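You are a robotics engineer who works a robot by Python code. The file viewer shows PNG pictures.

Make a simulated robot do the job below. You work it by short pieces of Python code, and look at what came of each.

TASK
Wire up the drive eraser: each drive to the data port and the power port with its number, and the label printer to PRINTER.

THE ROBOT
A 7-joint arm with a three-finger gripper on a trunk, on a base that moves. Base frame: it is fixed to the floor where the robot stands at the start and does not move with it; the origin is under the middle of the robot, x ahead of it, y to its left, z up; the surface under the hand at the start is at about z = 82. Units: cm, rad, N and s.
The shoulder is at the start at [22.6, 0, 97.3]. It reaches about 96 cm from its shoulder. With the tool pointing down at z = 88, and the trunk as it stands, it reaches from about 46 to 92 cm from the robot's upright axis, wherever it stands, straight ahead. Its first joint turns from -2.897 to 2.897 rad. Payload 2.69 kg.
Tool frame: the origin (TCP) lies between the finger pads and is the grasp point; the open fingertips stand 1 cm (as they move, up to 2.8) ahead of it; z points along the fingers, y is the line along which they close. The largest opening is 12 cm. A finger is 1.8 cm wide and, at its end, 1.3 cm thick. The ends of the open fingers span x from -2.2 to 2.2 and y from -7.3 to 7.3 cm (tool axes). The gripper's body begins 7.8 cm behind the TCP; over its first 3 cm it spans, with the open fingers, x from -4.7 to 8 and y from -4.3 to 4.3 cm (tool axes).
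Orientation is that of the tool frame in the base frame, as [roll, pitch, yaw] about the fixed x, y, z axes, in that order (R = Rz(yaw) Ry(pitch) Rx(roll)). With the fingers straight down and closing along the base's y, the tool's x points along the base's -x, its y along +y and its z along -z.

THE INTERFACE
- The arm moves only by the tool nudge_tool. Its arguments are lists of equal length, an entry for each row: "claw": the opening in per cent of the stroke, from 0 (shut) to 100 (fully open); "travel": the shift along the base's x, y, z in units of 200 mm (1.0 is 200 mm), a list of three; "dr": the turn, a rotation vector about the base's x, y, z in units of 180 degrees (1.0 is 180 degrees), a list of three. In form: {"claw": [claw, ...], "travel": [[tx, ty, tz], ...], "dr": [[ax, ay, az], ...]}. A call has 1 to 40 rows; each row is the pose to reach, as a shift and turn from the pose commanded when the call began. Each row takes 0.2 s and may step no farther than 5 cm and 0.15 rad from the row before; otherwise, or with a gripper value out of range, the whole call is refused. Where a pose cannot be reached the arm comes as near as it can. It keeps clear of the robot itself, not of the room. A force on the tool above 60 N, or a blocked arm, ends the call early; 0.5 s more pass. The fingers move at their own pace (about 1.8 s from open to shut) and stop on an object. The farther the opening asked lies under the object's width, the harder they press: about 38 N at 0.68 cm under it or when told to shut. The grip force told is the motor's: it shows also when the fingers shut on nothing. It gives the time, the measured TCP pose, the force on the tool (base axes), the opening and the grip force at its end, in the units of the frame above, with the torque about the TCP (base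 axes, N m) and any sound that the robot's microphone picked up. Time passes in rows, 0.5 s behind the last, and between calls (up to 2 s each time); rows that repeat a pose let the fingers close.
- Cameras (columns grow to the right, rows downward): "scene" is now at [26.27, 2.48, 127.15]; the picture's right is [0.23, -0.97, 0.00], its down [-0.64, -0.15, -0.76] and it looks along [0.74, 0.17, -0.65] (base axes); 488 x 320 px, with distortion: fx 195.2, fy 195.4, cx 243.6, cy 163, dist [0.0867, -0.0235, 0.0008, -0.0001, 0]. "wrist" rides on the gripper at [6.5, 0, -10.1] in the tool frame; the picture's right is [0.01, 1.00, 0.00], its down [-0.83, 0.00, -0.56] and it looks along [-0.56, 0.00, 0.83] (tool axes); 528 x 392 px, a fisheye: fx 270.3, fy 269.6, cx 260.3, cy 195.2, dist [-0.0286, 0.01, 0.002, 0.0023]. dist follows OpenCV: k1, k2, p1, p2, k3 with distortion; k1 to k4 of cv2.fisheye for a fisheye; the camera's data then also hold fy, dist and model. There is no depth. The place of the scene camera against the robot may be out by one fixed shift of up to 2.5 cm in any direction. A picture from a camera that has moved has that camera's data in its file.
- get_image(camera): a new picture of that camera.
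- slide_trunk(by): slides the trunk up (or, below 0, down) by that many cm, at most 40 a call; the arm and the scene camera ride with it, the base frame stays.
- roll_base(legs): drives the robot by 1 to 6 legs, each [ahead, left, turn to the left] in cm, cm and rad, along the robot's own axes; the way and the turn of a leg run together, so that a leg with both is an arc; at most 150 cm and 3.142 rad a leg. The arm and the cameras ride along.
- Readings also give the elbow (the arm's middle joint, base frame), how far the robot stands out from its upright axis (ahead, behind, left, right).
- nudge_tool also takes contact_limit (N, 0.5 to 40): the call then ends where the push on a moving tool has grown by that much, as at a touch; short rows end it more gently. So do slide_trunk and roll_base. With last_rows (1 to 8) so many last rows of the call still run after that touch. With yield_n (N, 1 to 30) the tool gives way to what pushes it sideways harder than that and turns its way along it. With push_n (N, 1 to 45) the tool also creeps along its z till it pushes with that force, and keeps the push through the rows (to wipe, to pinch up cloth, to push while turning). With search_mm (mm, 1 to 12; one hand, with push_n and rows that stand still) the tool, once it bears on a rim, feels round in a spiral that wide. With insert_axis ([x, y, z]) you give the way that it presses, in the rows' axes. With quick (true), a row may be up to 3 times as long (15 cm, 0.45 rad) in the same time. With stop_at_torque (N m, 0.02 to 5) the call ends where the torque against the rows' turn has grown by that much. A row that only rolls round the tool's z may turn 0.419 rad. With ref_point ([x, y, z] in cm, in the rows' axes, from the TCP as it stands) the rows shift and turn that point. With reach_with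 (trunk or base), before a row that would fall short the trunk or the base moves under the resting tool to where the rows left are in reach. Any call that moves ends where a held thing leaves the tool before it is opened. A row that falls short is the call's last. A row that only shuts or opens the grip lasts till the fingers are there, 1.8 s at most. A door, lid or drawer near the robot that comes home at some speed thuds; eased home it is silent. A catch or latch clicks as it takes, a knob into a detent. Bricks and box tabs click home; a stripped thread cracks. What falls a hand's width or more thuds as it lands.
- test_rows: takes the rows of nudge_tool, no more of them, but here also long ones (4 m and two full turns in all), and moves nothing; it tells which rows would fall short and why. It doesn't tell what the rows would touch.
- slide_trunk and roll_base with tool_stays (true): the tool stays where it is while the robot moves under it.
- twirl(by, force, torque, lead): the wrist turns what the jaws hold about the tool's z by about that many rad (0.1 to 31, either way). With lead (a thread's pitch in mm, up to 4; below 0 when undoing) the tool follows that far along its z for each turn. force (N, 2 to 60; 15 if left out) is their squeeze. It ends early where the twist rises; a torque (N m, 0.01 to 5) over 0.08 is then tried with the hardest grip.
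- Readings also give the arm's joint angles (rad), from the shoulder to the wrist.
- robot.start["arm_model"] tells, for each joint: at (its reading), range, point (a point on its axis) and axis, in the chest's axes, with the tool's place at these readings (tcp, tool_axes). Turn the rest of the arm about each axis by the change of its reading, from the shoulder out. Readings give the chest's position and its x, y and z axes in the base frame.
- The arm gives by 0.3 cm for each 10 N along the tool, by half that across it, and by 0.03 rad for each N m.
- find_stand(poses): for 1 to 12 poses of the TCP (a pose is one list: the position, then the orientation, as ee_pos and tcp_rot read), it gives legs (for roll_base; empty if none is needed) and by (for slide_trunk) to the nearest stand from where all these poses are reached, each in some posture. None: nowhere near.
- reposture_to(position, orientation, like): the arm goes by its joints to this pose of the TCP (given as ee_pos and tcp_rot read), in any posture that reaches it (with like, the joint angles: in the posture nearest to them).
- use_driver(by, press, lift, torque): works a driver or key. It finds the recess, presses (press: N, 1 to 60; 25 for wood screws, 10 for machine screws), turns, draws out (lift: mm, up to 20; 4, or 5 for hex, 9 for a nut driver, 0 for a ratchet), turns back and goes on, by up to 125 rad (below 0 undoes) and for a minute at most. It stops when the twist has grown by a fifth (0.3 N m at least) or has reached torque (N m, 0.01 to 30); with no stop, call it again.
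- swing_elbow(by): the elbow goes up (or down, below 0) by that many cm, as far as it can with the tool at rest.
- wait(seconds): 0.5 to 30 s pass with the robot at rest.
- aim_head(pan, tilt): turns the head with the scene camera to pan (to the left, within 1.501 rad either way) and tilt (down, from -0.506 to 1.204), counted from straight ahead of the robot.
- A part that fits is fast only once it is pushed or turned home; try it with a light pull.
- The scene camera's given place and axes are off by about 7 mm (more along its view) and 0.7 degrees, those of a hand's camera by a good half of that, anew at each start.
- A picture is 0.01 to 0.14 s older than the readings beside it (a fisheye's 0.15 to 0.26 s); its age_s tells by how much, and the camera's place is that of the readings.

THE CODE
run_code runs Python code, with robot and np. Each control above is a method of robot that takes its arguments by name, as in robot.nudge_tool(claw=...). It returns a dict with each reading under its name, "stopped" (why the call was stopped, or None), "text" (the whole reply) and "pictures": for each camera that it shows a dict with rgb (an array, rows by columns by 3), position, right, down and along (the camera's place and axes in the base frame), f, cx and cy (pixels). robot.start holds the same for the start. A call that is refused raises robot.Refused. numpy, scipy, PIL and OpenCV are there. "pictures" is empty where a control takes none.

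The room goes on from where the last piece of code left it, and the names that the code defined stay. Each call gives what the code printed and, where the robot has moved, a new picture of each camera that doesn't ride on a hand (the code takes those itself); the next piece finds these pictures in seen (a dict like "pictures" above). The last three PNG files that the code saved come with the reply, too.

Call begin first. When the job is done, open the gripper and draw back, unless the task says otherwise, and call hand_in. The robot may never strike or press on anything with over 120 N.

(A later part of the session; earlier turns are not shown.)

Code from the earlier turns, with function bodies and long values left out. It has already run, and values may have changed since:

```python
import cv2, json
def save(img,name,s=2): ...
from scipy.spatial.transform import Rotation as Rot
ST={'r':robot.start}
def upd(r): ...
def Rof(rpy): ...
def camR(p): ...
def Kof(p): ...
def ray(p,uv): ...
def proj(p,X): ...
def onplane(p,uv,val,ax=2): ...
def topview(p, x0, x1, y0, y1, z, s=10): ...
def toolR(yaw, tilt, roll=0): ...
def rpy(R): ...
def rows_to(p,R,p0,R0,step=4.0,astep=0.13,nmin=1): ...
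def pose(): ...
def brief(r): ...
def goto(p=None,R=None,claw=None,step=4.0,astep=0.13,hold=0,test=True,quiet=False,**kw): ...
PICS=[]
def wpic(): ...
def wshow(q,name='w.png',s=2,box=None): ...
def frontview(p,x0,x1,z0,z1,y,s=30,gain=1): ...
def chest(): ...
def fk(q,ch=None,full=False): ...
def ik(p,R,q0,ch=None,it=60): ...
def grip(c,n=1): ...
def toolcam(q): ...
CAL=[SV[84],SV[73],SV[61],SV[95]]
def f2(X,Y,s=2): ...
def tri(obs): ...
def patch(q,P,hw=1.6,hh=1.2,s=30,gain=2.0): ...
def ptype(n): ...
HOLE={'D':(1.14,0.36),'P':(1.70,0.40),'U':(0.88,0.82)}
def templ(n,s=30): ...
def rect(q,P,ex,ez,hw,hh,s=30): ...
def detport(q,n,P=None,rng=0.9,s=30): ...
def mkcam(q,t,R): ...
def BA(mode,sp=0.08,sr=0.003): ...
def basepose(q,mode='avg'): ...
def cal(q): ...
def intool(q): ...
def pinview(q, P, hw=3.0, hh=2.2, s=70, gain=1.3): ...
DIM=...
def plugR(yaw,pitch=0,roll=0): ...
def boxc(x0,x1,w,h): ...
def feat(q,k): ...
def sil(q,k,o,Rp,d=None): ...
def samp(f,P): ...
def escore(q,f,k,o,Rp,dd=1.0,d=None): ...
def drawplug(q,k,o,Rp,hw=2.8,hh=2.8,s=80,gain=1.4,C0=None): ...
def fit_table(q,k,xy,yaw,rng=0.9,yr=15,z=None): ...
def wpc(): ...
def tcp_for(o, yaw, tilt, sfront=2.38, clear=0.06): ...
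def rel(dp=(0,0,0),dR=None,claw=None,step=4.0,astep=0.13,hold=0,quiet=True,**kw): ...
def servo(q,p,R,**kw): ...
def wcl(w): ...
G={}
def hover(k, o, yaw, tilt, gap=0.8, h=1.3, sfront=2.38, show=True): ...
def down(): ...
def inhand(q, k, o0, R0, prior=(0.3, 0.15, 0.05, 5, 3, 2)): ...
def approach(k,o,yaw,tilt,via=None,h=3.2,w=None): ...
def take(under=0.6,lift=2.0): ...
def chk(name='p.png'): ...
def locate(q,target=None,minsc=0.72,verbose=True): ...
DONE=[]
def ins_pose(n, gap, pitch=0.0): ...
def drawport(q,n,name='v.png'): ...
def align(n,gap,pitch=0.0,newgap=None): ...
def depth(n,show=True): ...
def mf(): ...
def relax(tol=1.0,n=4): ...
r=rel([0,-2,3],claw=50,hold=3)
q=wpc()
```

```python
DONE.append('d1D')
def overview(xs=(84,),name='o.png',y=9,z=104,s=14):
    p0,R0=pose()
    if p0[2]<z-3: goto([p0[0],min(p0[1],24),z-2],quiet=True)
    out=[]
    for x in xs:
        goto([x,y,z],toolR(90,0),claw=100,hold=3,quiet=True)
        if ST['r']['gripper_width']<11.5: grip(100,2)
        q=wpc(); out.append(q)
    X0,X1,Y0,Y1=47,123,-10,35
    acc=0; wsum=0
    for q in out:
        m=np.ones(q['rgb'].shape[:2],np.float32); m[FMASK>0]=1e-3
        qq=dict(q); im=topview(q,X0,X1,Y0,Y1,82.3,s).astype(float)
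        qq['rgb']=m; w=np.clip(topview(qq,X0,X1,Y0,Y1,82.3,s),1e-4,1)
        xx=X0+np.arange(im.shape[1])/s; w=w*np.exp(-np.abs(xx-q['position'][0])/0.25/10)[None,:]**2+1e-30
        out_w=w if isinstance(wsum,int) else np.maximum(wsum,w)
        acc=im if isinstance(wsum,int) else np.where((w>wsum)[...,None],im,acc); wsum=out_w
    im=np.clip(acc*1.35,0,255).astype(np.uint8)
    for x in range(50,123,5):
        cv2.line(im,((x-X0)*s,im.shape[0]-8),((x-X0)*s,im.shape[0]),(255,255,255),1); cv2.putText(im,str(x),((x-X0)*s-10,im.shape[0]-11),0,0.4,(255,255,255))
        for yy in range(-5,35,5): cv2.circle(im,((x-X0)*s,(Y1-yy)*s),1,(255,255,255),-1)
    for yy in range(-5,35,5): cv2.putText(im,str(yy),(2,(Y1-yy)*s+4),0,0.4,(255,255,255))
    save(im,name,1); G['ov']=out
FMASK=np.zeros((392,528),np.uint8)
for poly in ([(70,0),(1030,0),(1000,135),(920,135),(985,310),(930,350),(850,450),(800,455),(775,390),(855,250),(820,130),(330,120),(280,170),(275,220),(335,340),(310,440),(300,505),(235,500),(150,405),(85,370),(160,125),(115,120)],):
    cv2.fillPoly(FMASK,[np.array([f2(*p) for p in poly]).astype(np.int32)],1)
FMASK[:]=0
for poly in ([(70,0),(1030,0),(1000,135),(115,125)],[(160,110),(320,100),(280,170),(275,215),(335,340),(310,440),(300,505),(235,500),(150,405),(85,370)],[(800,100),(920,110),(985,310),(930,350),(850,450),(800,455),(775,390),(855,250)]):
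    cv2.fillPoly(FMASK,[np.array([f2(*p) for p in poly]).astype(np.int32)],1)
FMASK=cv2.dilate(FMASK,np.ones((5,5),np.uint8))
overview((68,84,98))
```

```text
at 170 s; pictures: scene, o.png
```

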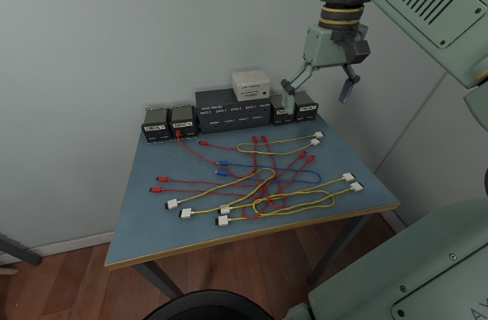

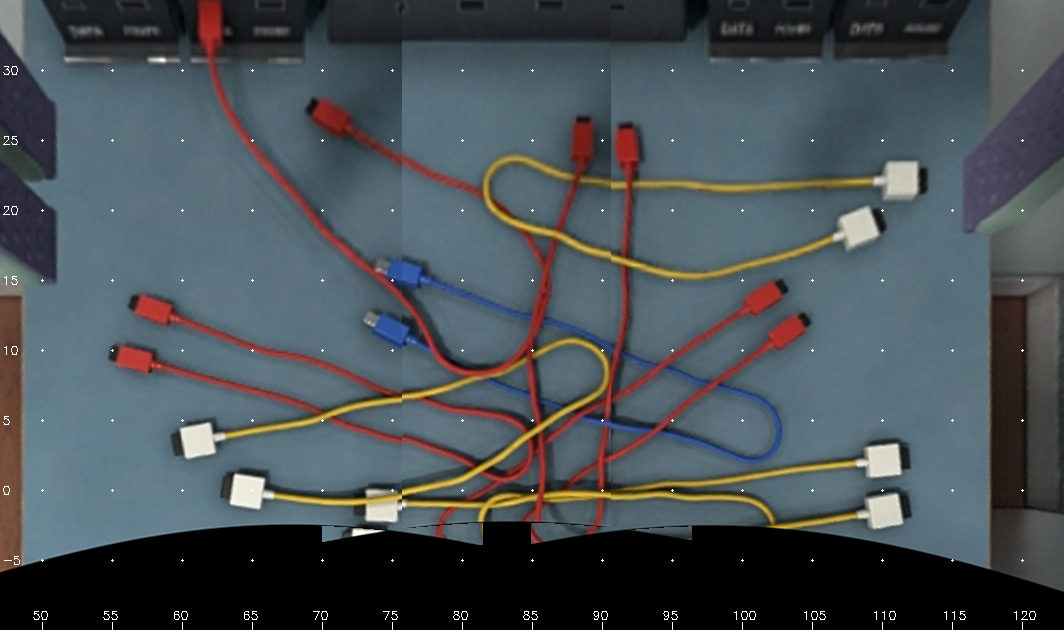

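```python
def carry(n,ways=(),gap=3.0,pitch=0.0,step=2.0):
    for w in ways:
        r=goto(w[:3],toolR(w[3],G['tilt']),step=step,astep=0.08,quiet=True); print('way',r['ee_pos'],'F',r['force'],'w',r['gripper_width'])
        if r['stopped']: raise RuntimeError('stopped')
    p,R=ins_pose(n,gap,pitch); r=goto(p,R,step=step,astep=0.08,quiet=True)
    p,R=ins_pose(n,1.2,pitch); r=goto(p,R,step=0.6,hold=3,quiet=True,contact_limit=6); print('F',r['force'],'w',r['gripper_width'],'q',r['joint angles'])
    if r['stopped']: raise RuntimeError('stopped')
    for i in range(3):
        e=align(n,1.2,pitch)
        if i>0 and np.abs(e).max()<0.06: break
def push(n,fmax=18):
    nl=DIM[G['k']]['nl']
    r=rel([0,0.95,0],step=0.3,contact_limit=3)
    if r['stopped']: print('early stop',r['force']); depth(n); return False
    r=rel([0,0.95,0],step=0.07,contact_limit=8); sn='heard' in r['text']; print('stage1',r['force'],bool(r['stopped']),[l for l in r['text'].split('\n') if 'heard' in l])
    d=depth(n)
    if d[1]<-(nl-0.17): print('NOT ENTERED'); return False
    r=rel([0,-d[1]+0.65,0],step=0.06,contact_limit=fmax); h=[l for l in r['text'].split('\n') if 'heard' in l]; print('stage2',r['force'],r['moment'],bool(r['stopped']),h)
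    d=depth(n); G['snap']=bool(h) or sn
    return G['snap'] and d[1]>-0.13
def release(n,gap=0.7,back=0.3,up=3.0):
    k=G['k']; F=relax(1.5,5)
    for i in range(5):
        rel([0,-0.06,0],hold=1); F=mf()
        if F[1]>2.5: break
    print('pull',F); d=depth(n,False)
    if F[1]<2.5 or d[1]<-0.15: print('PULL TEST FAILED'); return False
    relax(1.2,3); grip(wcl(DIM[k]['W']+gap),2); DONE.append(n)
    r=rel([0,-back,0]); r=rel([0,-back,up],step=0.7,contact_limit=5)
    if r['stopped']: brief(r); return False
    r=rel([0,-2,3],hold=2); q=wpc(); wshow(q,s=1.5); return True
def pick(k,xy,yaw,tilt,via=8,gap=0.8,sfront=2.33):
    o,yaw=approach(k,[xy[0],xy[1],82.4],yaw,tilt,via=via)
    hover(k,o,yaw,tilt,gap=gap,sfront=sfront)
pick('r',(91.8,25.6),91,4)
wshow(PICS[-1],s=1.5)
```

```text
q [1.161, 1.752, -1.431, 1.517, 1.716, -1.646, 0.354] elbow [102.07, -13.29, 105.84]
fit [91.64 25.44 82.4 ] 96.3 0.41
fit [91.63 25.42 82.4 ] 94.9 0.34 corr [-0.08  0.03 -0.04]
at 174 s; pictures: scene, p0.png, p.png, w.png
```

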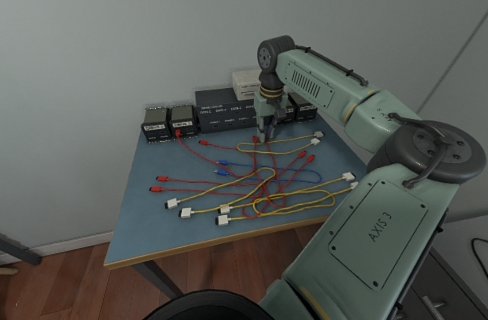

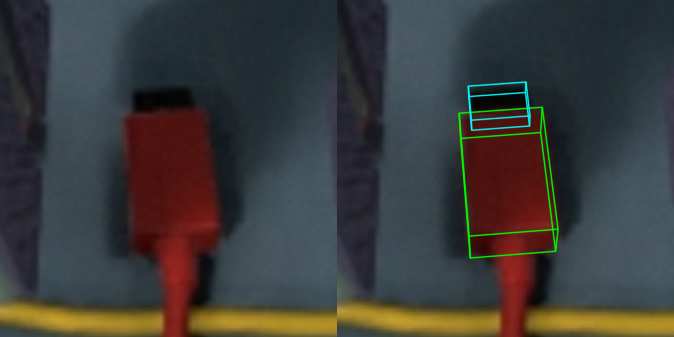

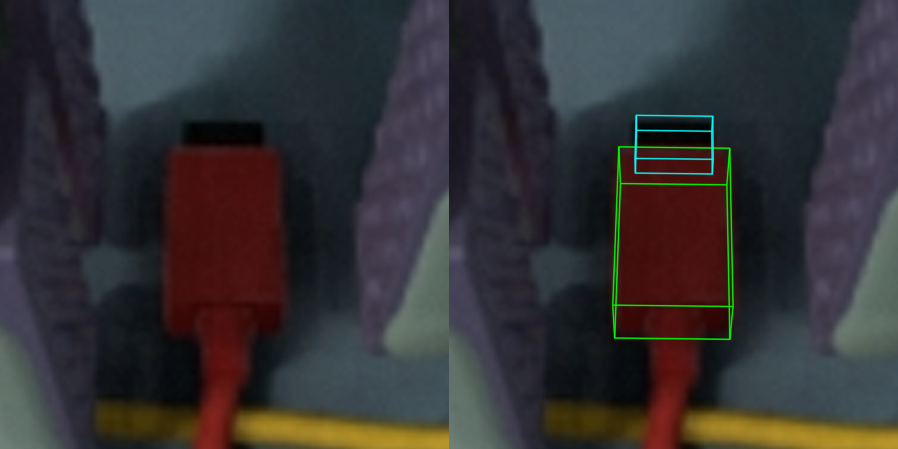

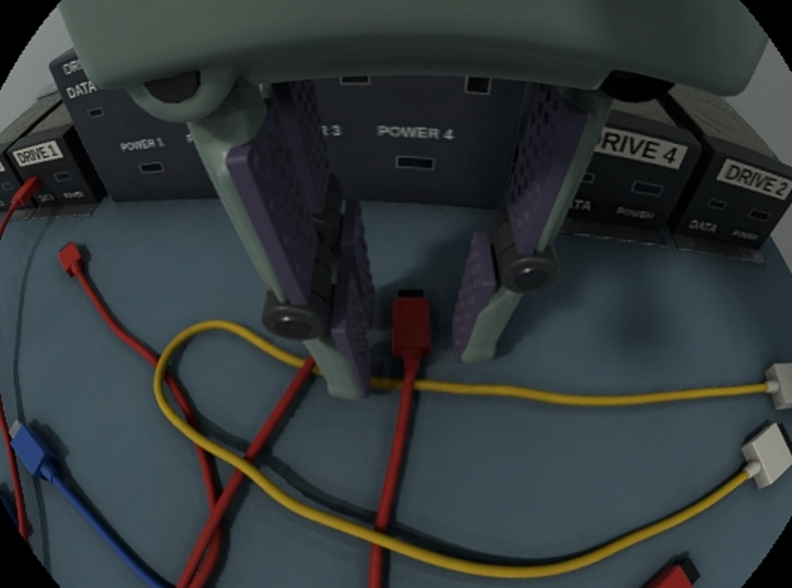

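```python
ok=down(); print(ok)
q=wpc(); print(q['tcp'],G['p']); wshow(q,s=3,box=(160,40,370,260))
```

```text
touch z-target 0.16 [0.5, 0.8, 0.8] True
True
[91.88 22.88 85.26] [91.84 22.9  84.99]
at 177 s; pictures: scene, w.png
```

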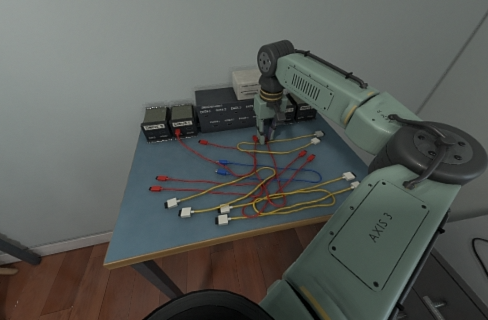

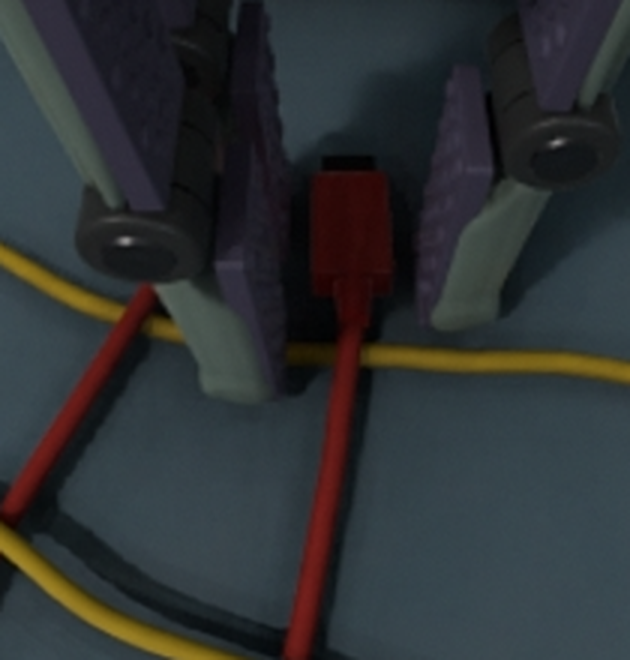

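```python
r=grip(wcl(0.7),3); print(r['gripper_width'],r['finger_force'])
r=rel([0,0,0.8],step=0.4); r=rel([4.5,2.6,0],Rot.from_euler('z',-15,degrees=True).as_matrix(),step=1.0,hold=1)
r=rel([0,0,-1.2],step=0.1,contact_limit=2); print(r['ee_pos'],r['stopped'])
r=grip(wcl(2.4),2); r=rel([0,0,3],step=1,claw=wcl(3.8),hold=3)
q=wpc(); o,yaw,sc=fit_table(q,'r',(96.8,28.0),80); print(o,yaw,sc)
hover('r',o,yaw,4,sfront=2.33); wshow(PICS[-1],s=1.5)
```

```text
1.4 23.8
[96.31, 25.61, 85.32] stopped in row 11: the force on the tool changed by as much as was asked; the commanded pose now lies on the row's line, as far along as the tool got
[96.82 28.02 82.4 ] 77.3477951372129 0.5103945275104113
fit [96.81 28.11 82.4 ] 76.6 0.41 corr [-0.04 -0.05  0.11]
at 188 s; pictures: scene, p.png, w.png
```

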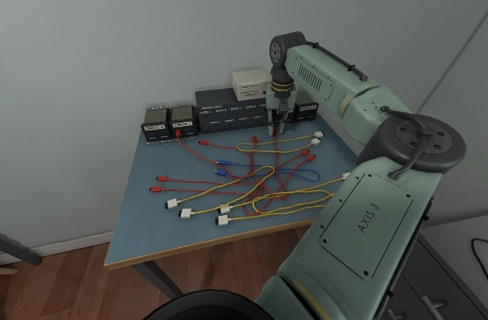

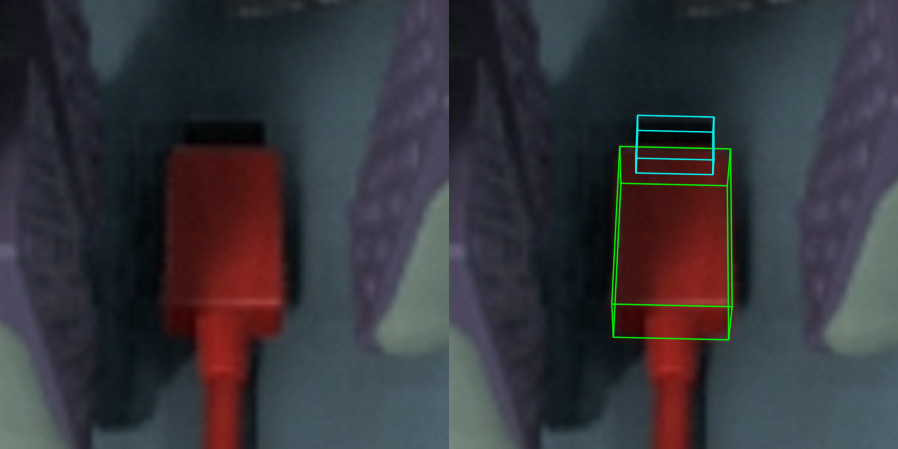

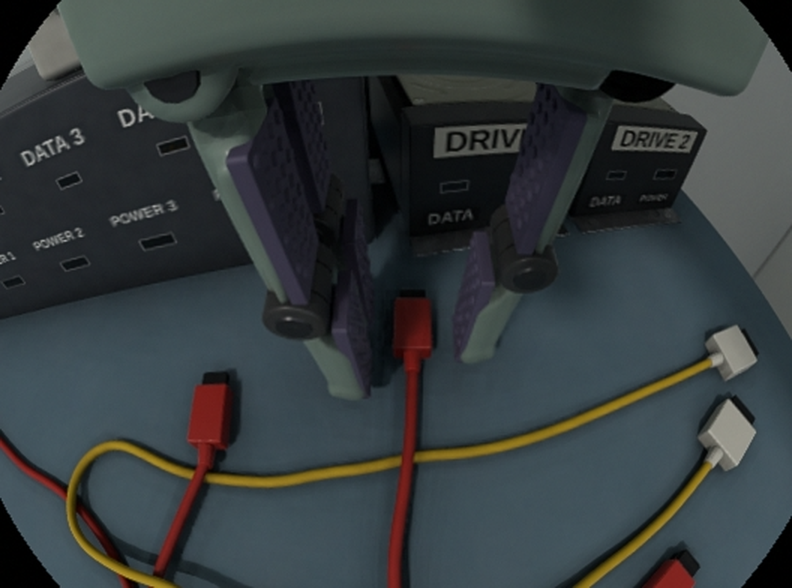

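```python
take()
carry('d4D')
```

```text
touch z-target -0.12 [-0.4, 0.6, 0.3] True
last corr [0.   0.01 0.  ] oT [-2.35  0.02  2.75]
w 1.41 ff 23.8 F [0.3, -0.5, 0.6]
in hand [-2.38  0.    2.83] dev [ 0.04  0.02 -0.01 -0.61 -2.17 -0.33] score 0.26
F [-0.6, -0.1, -0.1] w 1.41 q [1.042, 1.726, -1.457, 1.148, 1.653, -1.672, 0.11]
ports [('D3', 0.94), ('D4', 0.95), ('P3', 0.74), ('P4', 0.85), ('d2D', 0.85), ('d2P', 0.82)] shift [-0.16  0.02 -0.01] res px 0.24
in-hand dev [ 0.04  0.01 -0.01 -0.93 -1.87 -0.24] 0.21 | corr [ 0.32 -0.12 -0.01] rot [0.16 0.37 0.17]
ports [('D3', 0.92), ('D4', 0.92), ('P3', 0.81), ('P4', 0.83), ('d4D', 0.7), ('d2D', 0.84), ('d2P', 0.83)] shift [-0.04  0.1  -0.01] res px 0.38
in-hand dev [ 0.04  0.01 -0.01 -0.86 -2.18 -0.2 ] 0.21 | corr [-0.01 -0.05 -0.01] rot [ 0.14 -0.13  0.13]
at 199 s; pictures: scene, p.png, v.png
```

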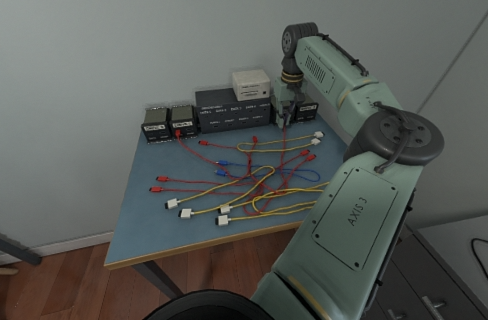

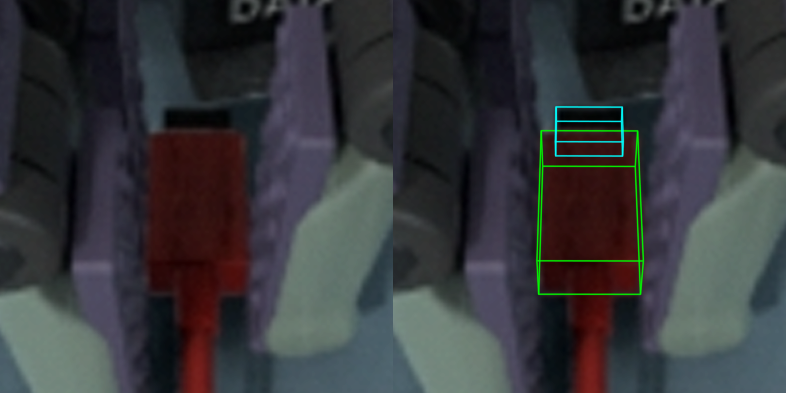

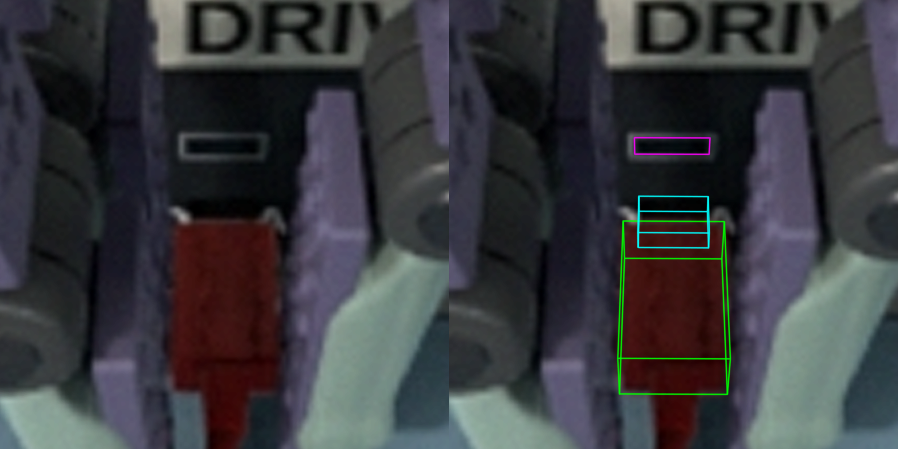

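```python
if push('d4D'): print('released',release('d4D'))
```

```text
stage1 [-0.1, -1.1, -0.8] True []
body front - port [ 0.   -0.46 -0.  ] in-hand dev [ 0.04  0.01 -0.01 -1.15 -1.96 -0.21]
stage2 [-2.8, -19.3, -2.4] [-0.52, 0.06, 0.09] False ['heard: snap']
body front - port [ 0.04  0.02 -0.02] in-hand dev [ 0.03  0.02 -0.01 -1.54 -2.21 -0.  ]
pull [ 1.9   3.05 -0.22]
body front - port [ 0.03 -0.   -0.01] in-hand dev [ 0.    0.01 -0.01 -1.67 -1.86  0.06]
released True
at 220 s; pictures: scene, v.png, w.png
```

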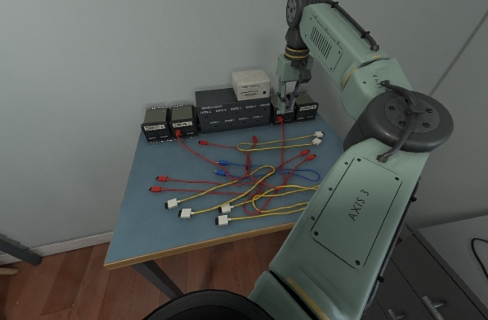

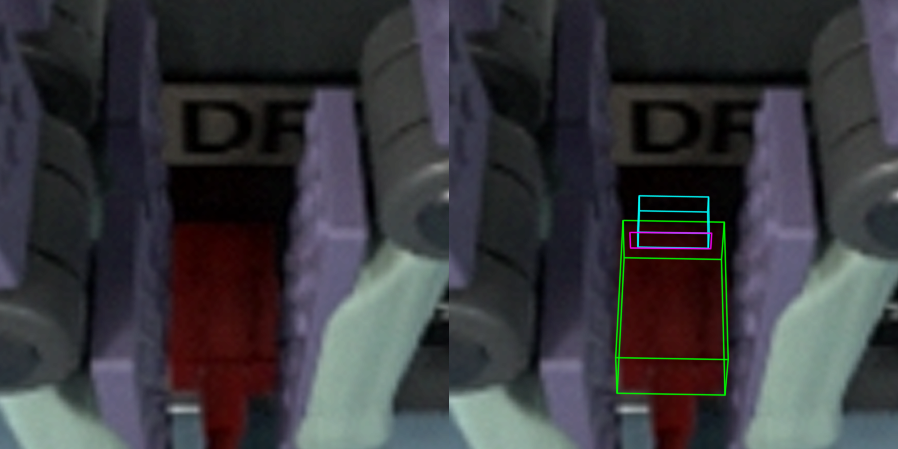

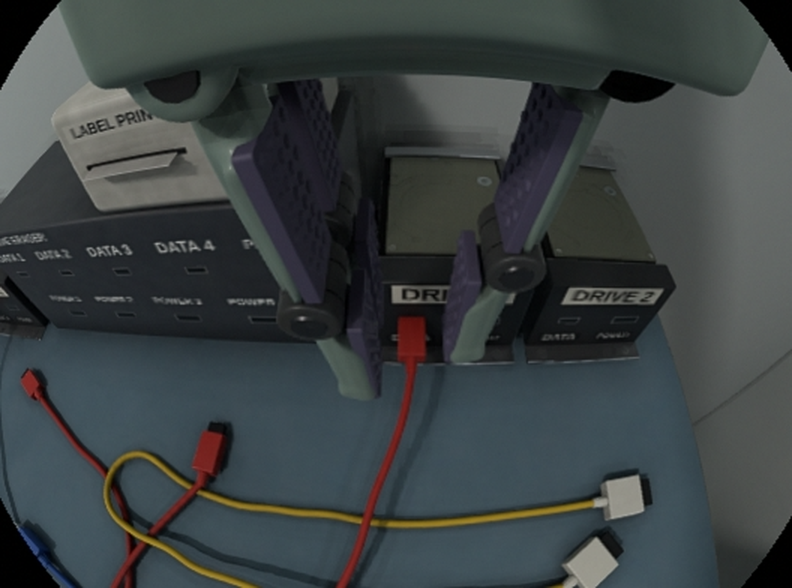

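```python
pick('w',(109.4,19.0),20,4,via=7)
wshow(PICS[-1],s=1.5)
```

```text
q [1.319, 1.756, -1.464, 1.361, 1.663, -1.693, 1.271] elbow [104.34, -18.1, 106.03]
fit [109.62  19.17  82.4 ] 33.2 0.82
fit [109.71  19.09  82.4 ] 32.5 0.74 corr [ 0.09 -0.02 -0.06]
at 226 s; pictures: scene, p0.png, p.png, w.png
```

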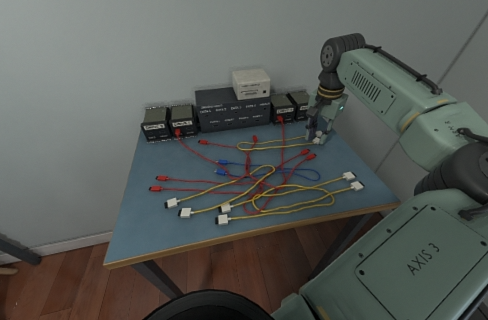

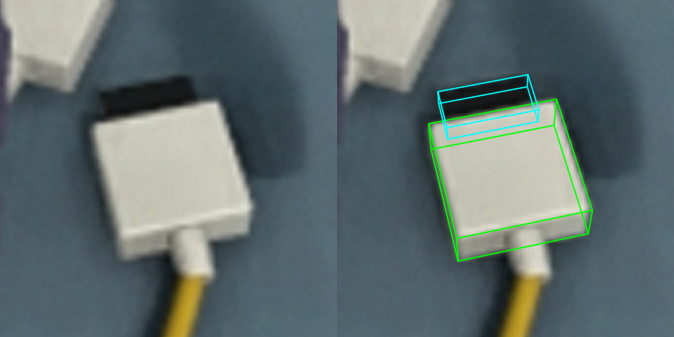

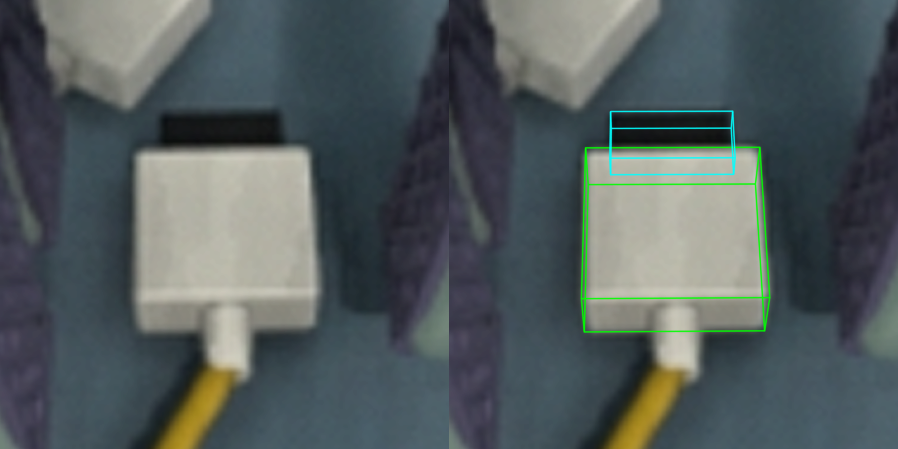

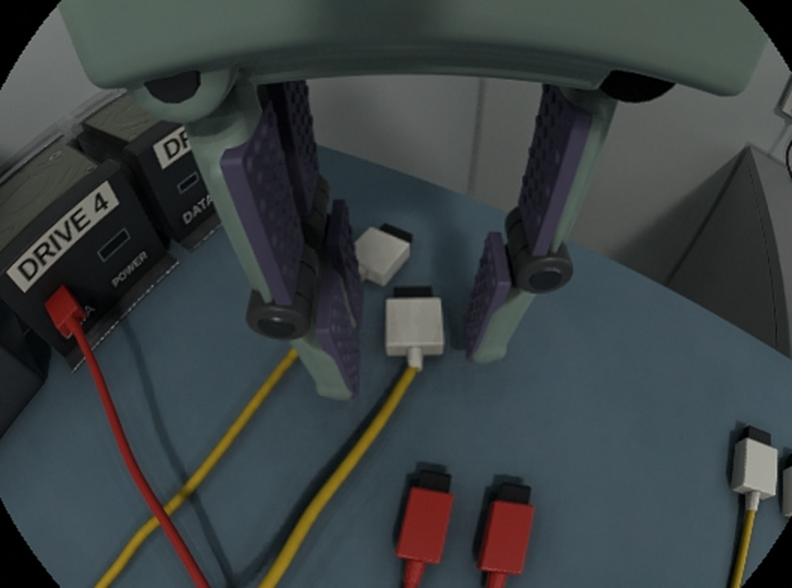

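```python
take(under=0.7)
carry('d4P',ways=[(106,17,89,60),(103.3,20,89,90)])
wshow(PICS[-1],s=1.5)
```

```text
touch z-target 0.02 [0.1, 0.5, -0.2] True
last corr [ 0.04 -0.03  0.  ] oT [-2.35 -0.07  2.76]
w 2.2 ff 36.7 F [0.1, 0.3, -0.5]
in hand [-2.36 -0.01  2.77] dev [ 0.01  0.   -0.01 -0.19  0.02  0.05] score 0.6
way [105.92, 17.09, 88.99] F [0.2, -0.6, -0.3] w 2.2
way [103.31, 19.93, 89.09] F [-1.4, 0.6, 0.1] w 2.2
F [-0.2, -0.5, -0.9] w 2.2 q [1.033, 1.714, -1.433, 1.019, 1.623, -1.693, -0.01]
ports [('D4', 0.91), ('PR', 0.97), ('P4', 0.78), ('d4P', 0.6), ('d2P', 0.81)] shift [-0.24  0.15  0.07] res px 0.08
in-hand dev [ 0.01  0.01 -0.01 -0.68 -0.06 -0.52] 0.34 | corr [ 0.17 -0.19 -0.12] rot [-0.15 -0.06  0.12]
ports [('D4', 0.93), ('PR', 0.97), ('P4', 0.79), ('d4P', 0.57), ('d2P', 0.77)] shift [-0.18  0.11 -0.03] res px 0.5
in-hand dev [ 0.01  0.02 -0.01 -1.03 -0.17 -0.85] 0.32 | corr [-0.06 -0.03 -0.1 ] rot [ 0.42 -0.25  0.33]
ports [('D4', 0.94), ('PR', 0.96), ('P4', 0.79), ('d4P', 0.65)] shift [-0.11  0.16  0.02] res px 0.2
in-hand dev [ 0.02  0.02 -0.02 -1.45 -0.34 -0.94] 0.31 | corr [ 0.02 -0.04  0.08] rot [-0.14 -0.08  0.09]
at 242 s; pictures: scene, p.png, v.png, w.png
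```

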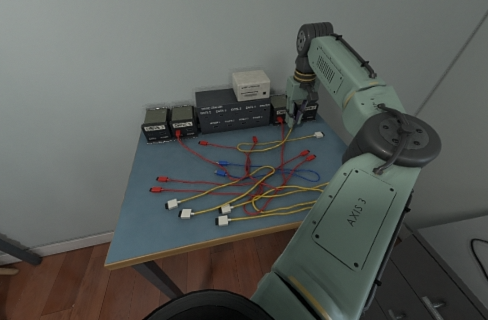

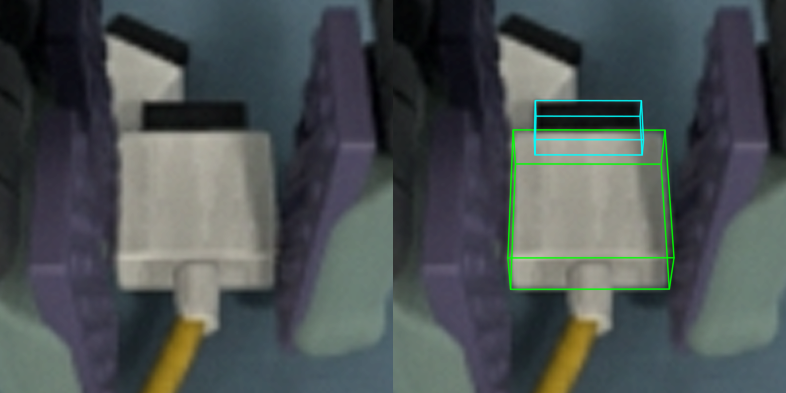

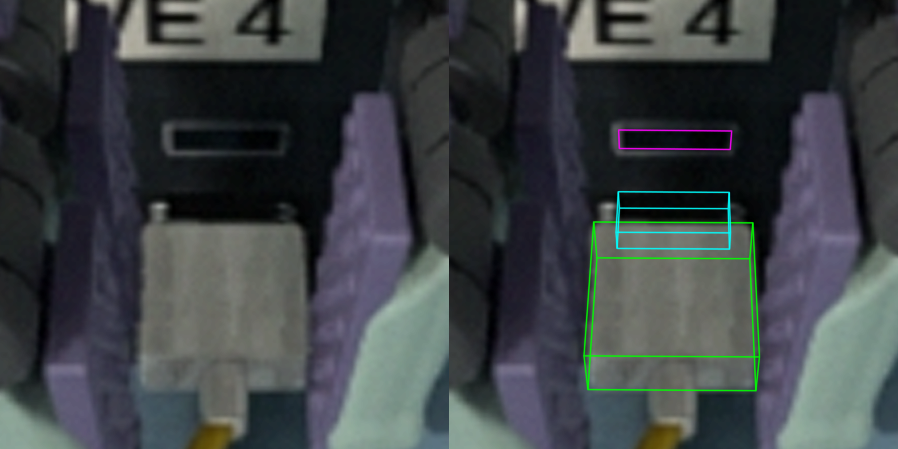

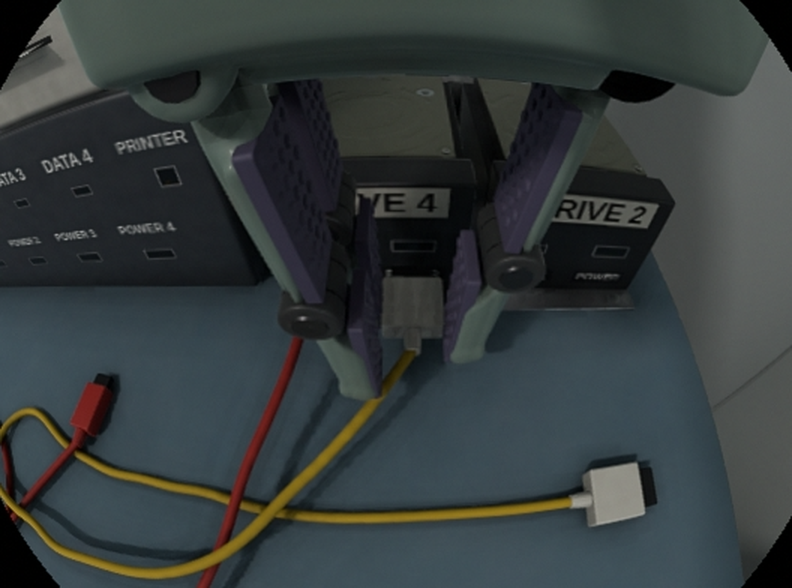

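```python
best=[]
for w,h in [(1.7,.4),(1.7,.46),(1.7,.52),(1.76,.46),(1.76,.52),(1.82,.52),(1.76,.58)]:
    HOLE['P']=(w,h); best.append((np.mean([detport(cal(CAL[i]),n)[1] for i,n in [(0,'P2'),(0,'P3'),(3,'P4'),(2,'d3P'),(2,'d1P'),(7,'d2P'),(6,'d4P')]]),w,h))
print(best); HOLE['P']=max(best)[1:]
if push('d4P'): print('released',release('d4P',gap=0.6))
```

```text
[(np.float32(0.7823974), 1.7, 0.4), (np.float32(0.8672306), 1.7, 0.46), (np.float32(0.85786426), 1.7, 0.52), (np.float32(0.8281148), 1.76, 0.46), (np.float32(0.8134514), 1.76, 0.52), (np.float32(0.7687268), 1.82, 0.52), (np.float32(0.71226627), 1.76, 0.58)]
stage1 [0.3, 0.0, 0.1] True []
body front - port [ 0.07 -0.55  0.04] in-hand dev [ 0.02  0.01 -0.01 -1.32 -0.6  -0.79]
stage2 [-1.2, -2.9, 2.2] [0.0, 0.03, 0.01] True ['heard: snap']
body front - port [ 0.07 -0.   -0.05] in-hand dev [ 0.02  0.01 -0.01 -1.47 -3.9  -1.59]
pull [0.55 2.6  1.58]
body front - port [ 0.06 -0.01 -0.05] in-hand dev [ 0.01  0.01 -0.01 -1.42 -3.64 -1.27]
released True
at 260 s; pictures: scene, v.png, w.png
```

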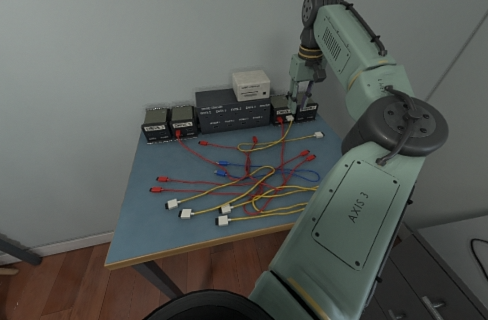

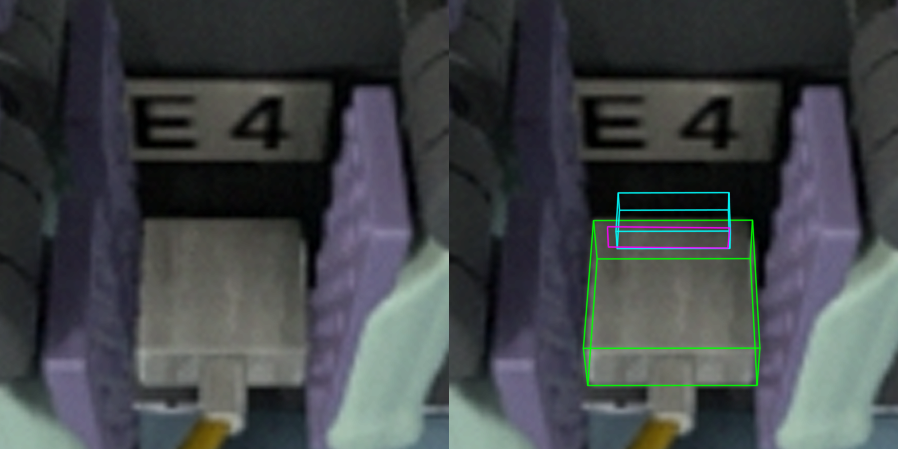

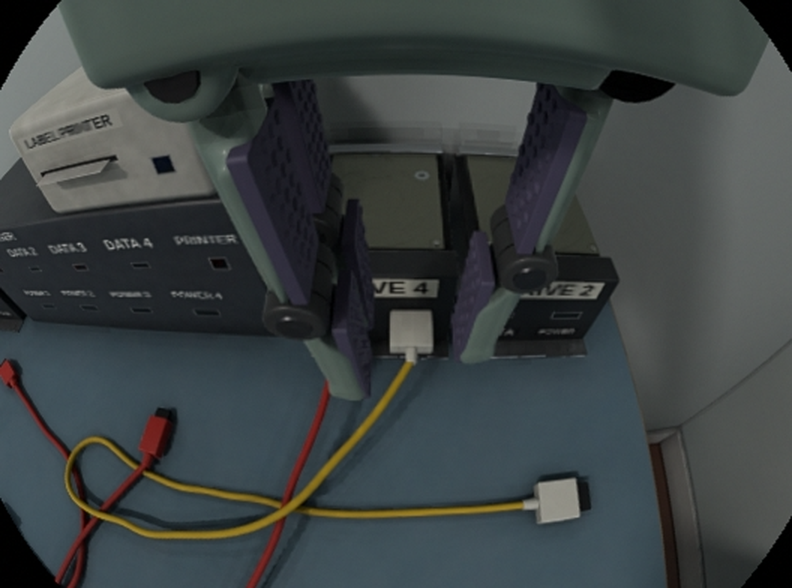

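```python
DIM['w'].update(L=2.15,H=0.84)
pick('w',(112.6,22.1),0,10,via=7,sfront=2.3)
take(under=0.8)
```

```text
q [1.169, 1.765, -1.499, 1.15, 1.543, -1.716, 1.539] elbow [101.76, -13.39, 105.99]
fit [112.17  21.99  82.42] 0.5 0.71
fit [112.24  21.97  82.42] 0.1 0.56 corr [0.02 0.13 0.  ]
touch z-target -0.07 [-0.4, -0.2, 0.2] True
last corr [-0.16  0.01  0.  ] oT [-2.26 -0.02  3.2 ]
w 2.21 ff 37.0 F [-0.9, -0.1, -0.1]
in hand [-2.36  0.    3.25] dev [ 0.11 -0.01 -0.02  0.5  -0.14  0.7 ] score 0.43
at 273 s; pictures: scene, p0.png, p.png
```

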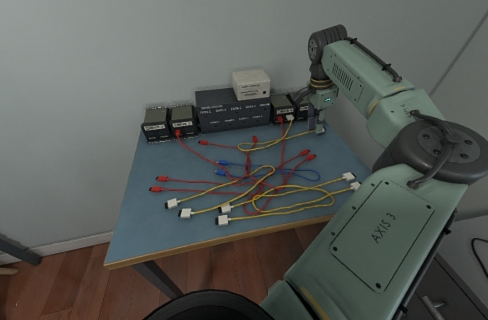

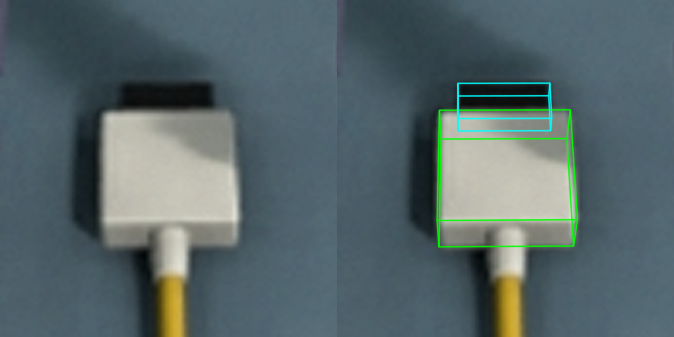

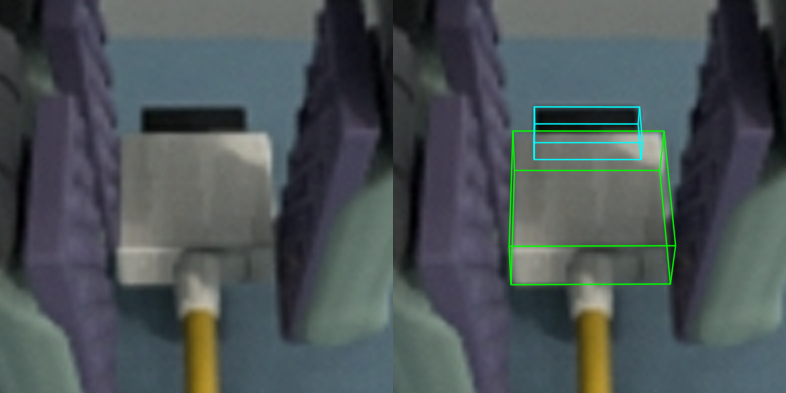

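```python
carry('P4',ways=[(108,14,93,25),(97,13,93,70),(91.1,17,91,90)],pitch=2.5)
wshow(PICS[-1],s=1.5)
```

```text
way [108.05, 14.12, 92.83] F [-1.1, -0.7, 0.5] w 2.21
way [97.11, 12.94, 93.02] F [-0.3, -0.1, -0.2] w 2.21
way [90.8, 16.84, 91.02] F [-0.5, 0.3, 0.2] w 2.21
F [1.5, -0.1, 0.0] w 2.21 q [1.121, 1.655, -1.365, 1.51, 1.562, -1.576, 0.4]
ports [('D1', 0.94), ('D2', 0.94), ('PR', 0.82), ('P1', 0.88), ('P2', 0.92), ('P4', 0.59)] shift [-0.17  0.06  0.03] res px 0.15
in-hand dev [ 0.14  0.01 -0.02 -0.79 -1.53 -0.5 ] 0.32 | corr [ 0.28 -0.07  0.07] rot [-0.14 -0.41  0.82]
ports [('D1', 0.93), ('D2', 0.96), ('PR', 0.9), ('P1', 0.88), ('P2', 0.91), ('P4', 0.64)] shift [-0.19 -0.02  0.04] res px 0.22
in-hand dev [ 0.13  0.01 -0.02 -0.94 -1.41 -0.2 ] 0.28 | corr [-0.13  0.09 -0.04] rot [-0.09  0.05  0.46]
ports [('D1', 0.92), ('D2', 0.94), ('PR', 0.8), ('P1', 0.93), ('P2', 0.9), ('P4', 0.6)] shift [-0.21  0.02  0.02] res px 0.17
in-hand dev [ 0.12  0.01 -0.03 -0.64 -0.39 -0.19] 0.3 | corr [ 0.11 -0.07 -0.05] rot [-0.    0.1  -0.28]
at 284 s; pictures: scene, v.png, w.png
```

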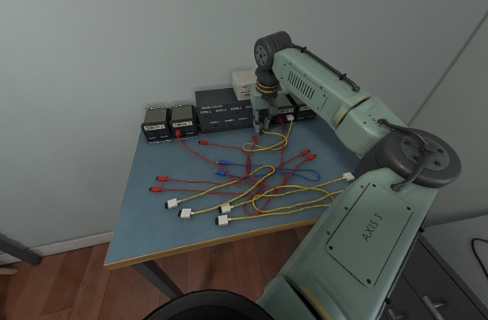

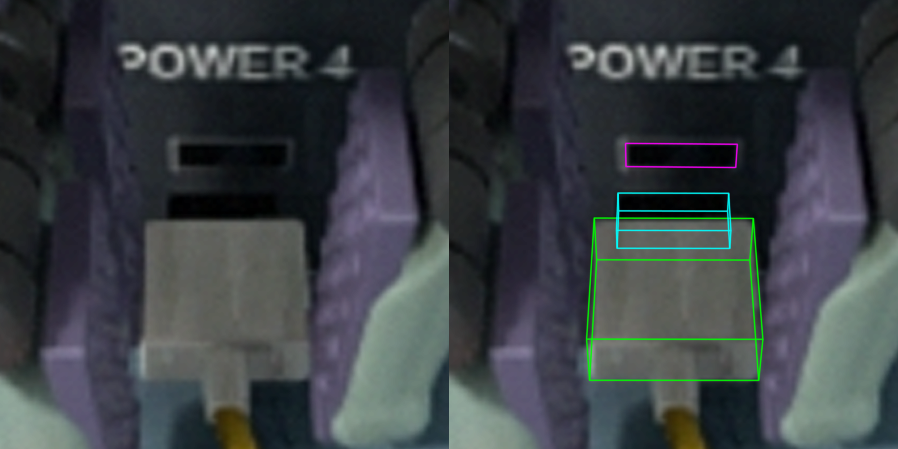

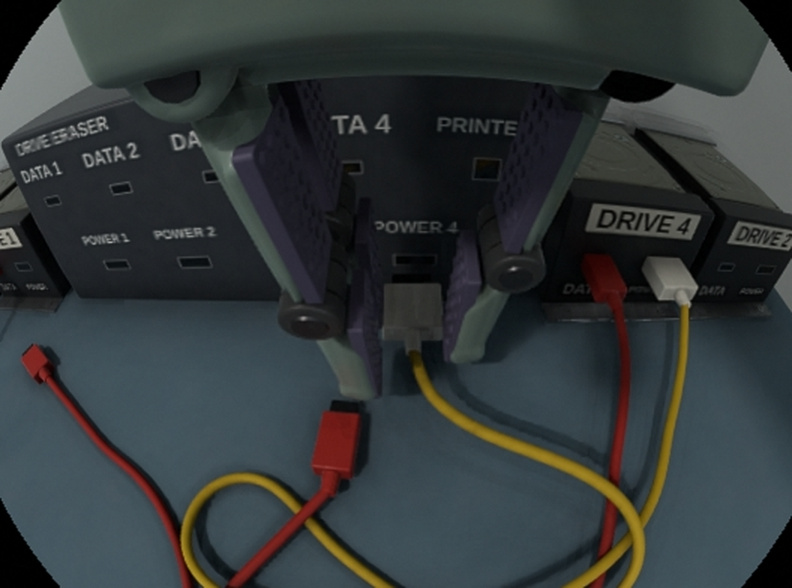

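```python
def aim(n,gap,pitch=0.0):
    q=wpc(); G['oT'],G['RT'],x,sc=inhand(q,G['k'],G['oT0'],G['RT0']); c,seenp=locate(q,n,verbose=False)
    p,R=ins_pose(n,gap,pitch); return p-c['tcp']
e=aim('P4',1.2,2.5); print(e)
if abs(e[0])>0.06 or abs(e[2])>0.06:
    rel(e*0.7,hold=2); print(aim('P4',1.2,2.5))
print(push('P4'))
```

```text
[-0.11  0.07 -0.02]
[-0.01  0.06  0.08]
stage1 [0.4, -1.4, 0.2] True []
body front - port [ 0.08 -0.88 -0.1 ] in-hand dev [ 0.13  0.01 -0.03 -0.79 -1.2   0.16]
NOT ENTERED
False
at 288 s; pictures: scene, v.png
```

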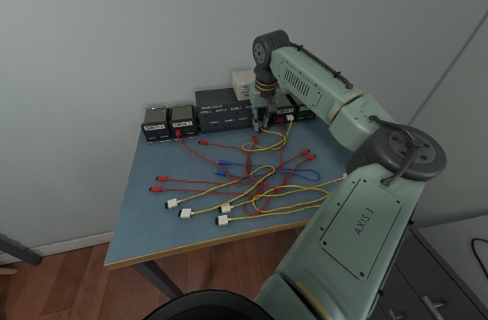

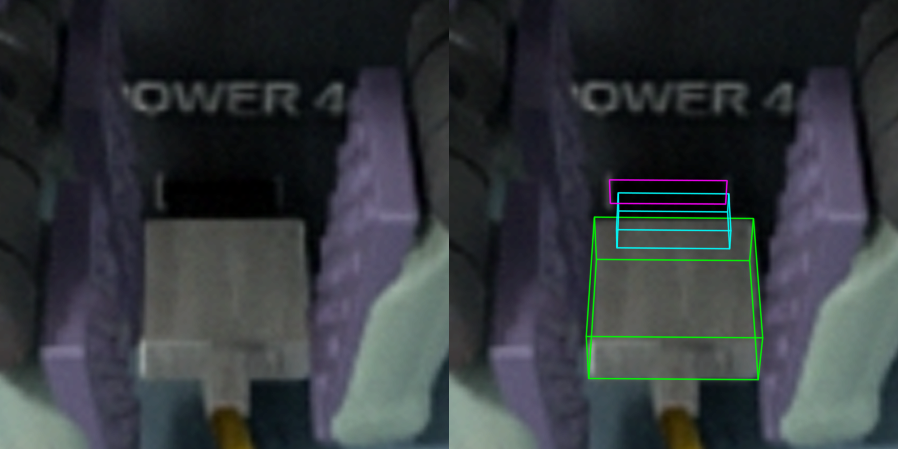

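```python
def retry(n,d=None,pitch=0):
    nl=DIM[G['k']]['nl']
    rel([0,-0.1,0],hold=1); d=depth(n,False)
    rel([-d[0],0,-d[2]-nl*np.sin(np.radians(pitch))],hold=2); d=depth(n,False)
    r=rel([0,-d[1]-nl+0.65,0],step=0.06,contact_limit=8); print('stage1',r['force'],r['moment'],bool(r['stopped']))
    return depth(n)
retry('P4',pitch=1.5)
```

```text
body front - port [ 0.06 -0.88 -0.11] in-hand dev [ 0.13  0.01 -0.02 -0.86 -1.52 -0.21]
body front - port [-0.03 -0.87  0.02] in-hand dev [ 0.14  0.01 -0.01 -0.69  1.58 -0.45]
stage1 [1.3, -0.5, -0.7] [-0.01, -0.01, -0.04] True
body front - port [ 0.01 -0.57  0.03] in-hand dev [ 0.15  0.01 -0.02 -0.73  1.6  -0.47]
at 292 s; pictures: scene, v.png
```

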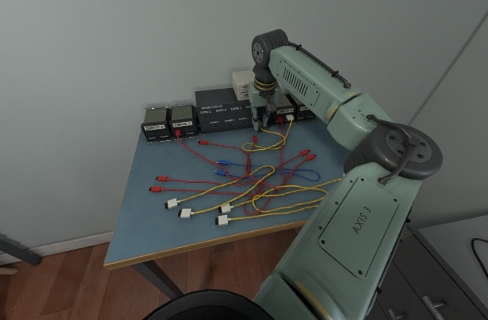

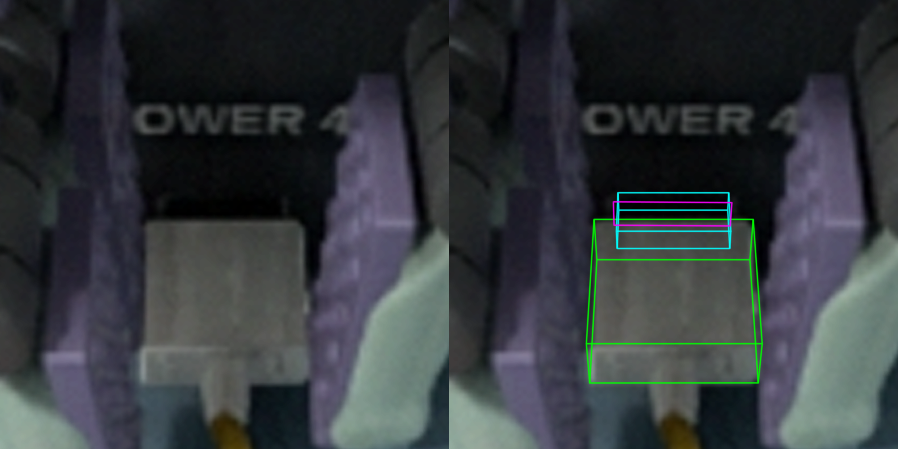

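```python
def home(n,fmax=18):
    d=depth(n,False)
    r=rel([0,-d[1]+0.65,0],step=0.06,contact_limit=fmax); h=[l for l in r['text'].split('\n') if 'heard' in l]; print('stage2',r['force'],r['moment'],bool(r['stopped']),h)
    d=depth(n); G['snap']=bool(h)
    return G['snap'] and d[1]>-0.13
print(home('P4'))
```

```text
body front - port [ 0.01 -0.57  0.03] in-hand dev [ 0.15  0.01 -0.01 -0.76  1.54 -0.5 ]
stage2 [0.7, -4.4, 1.7] [-0.1, -0.03, -0.07] True ['heard: snap']
body front - port [ 0.02 -0.1   0.07] in-hand dev [ 0.15  0.01 -0.02 -0.79  1.45 -0.39]
True
at 297 s; pictures: scene, v.png
```

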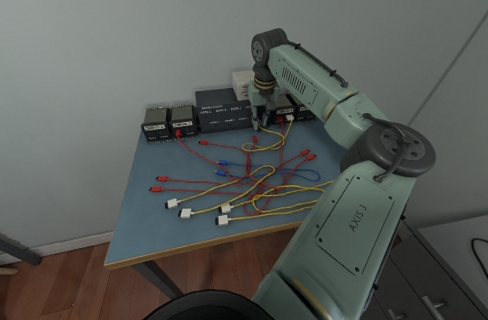

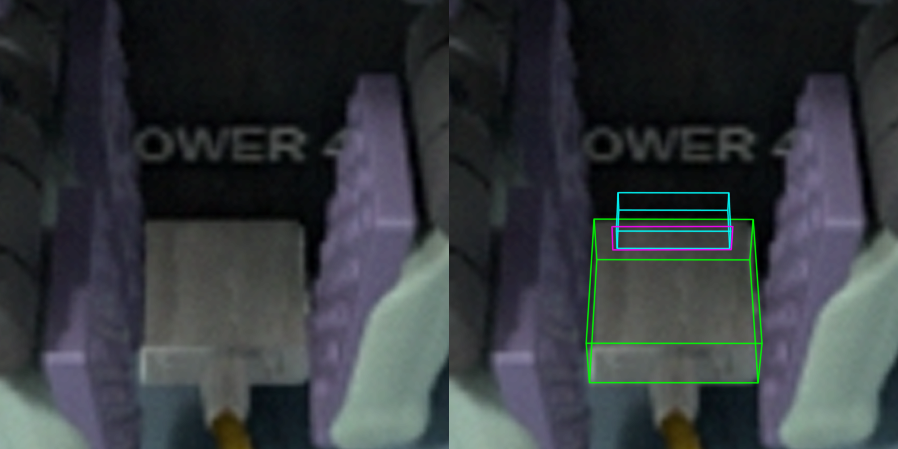

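```python
print('released',release('P4',gap=0.7,back=0.7))
overview((70,96),y=4)
```

```text
pull [ 0.53  2.76 -0.32]
body front - port [ 0.   -0.12  0.06] in-hand dev [ 0.15  0.01 -0.01 -0.68  1.35 -0.23]
released True
at 314 s; pictures: scene, w.png, o.png
```

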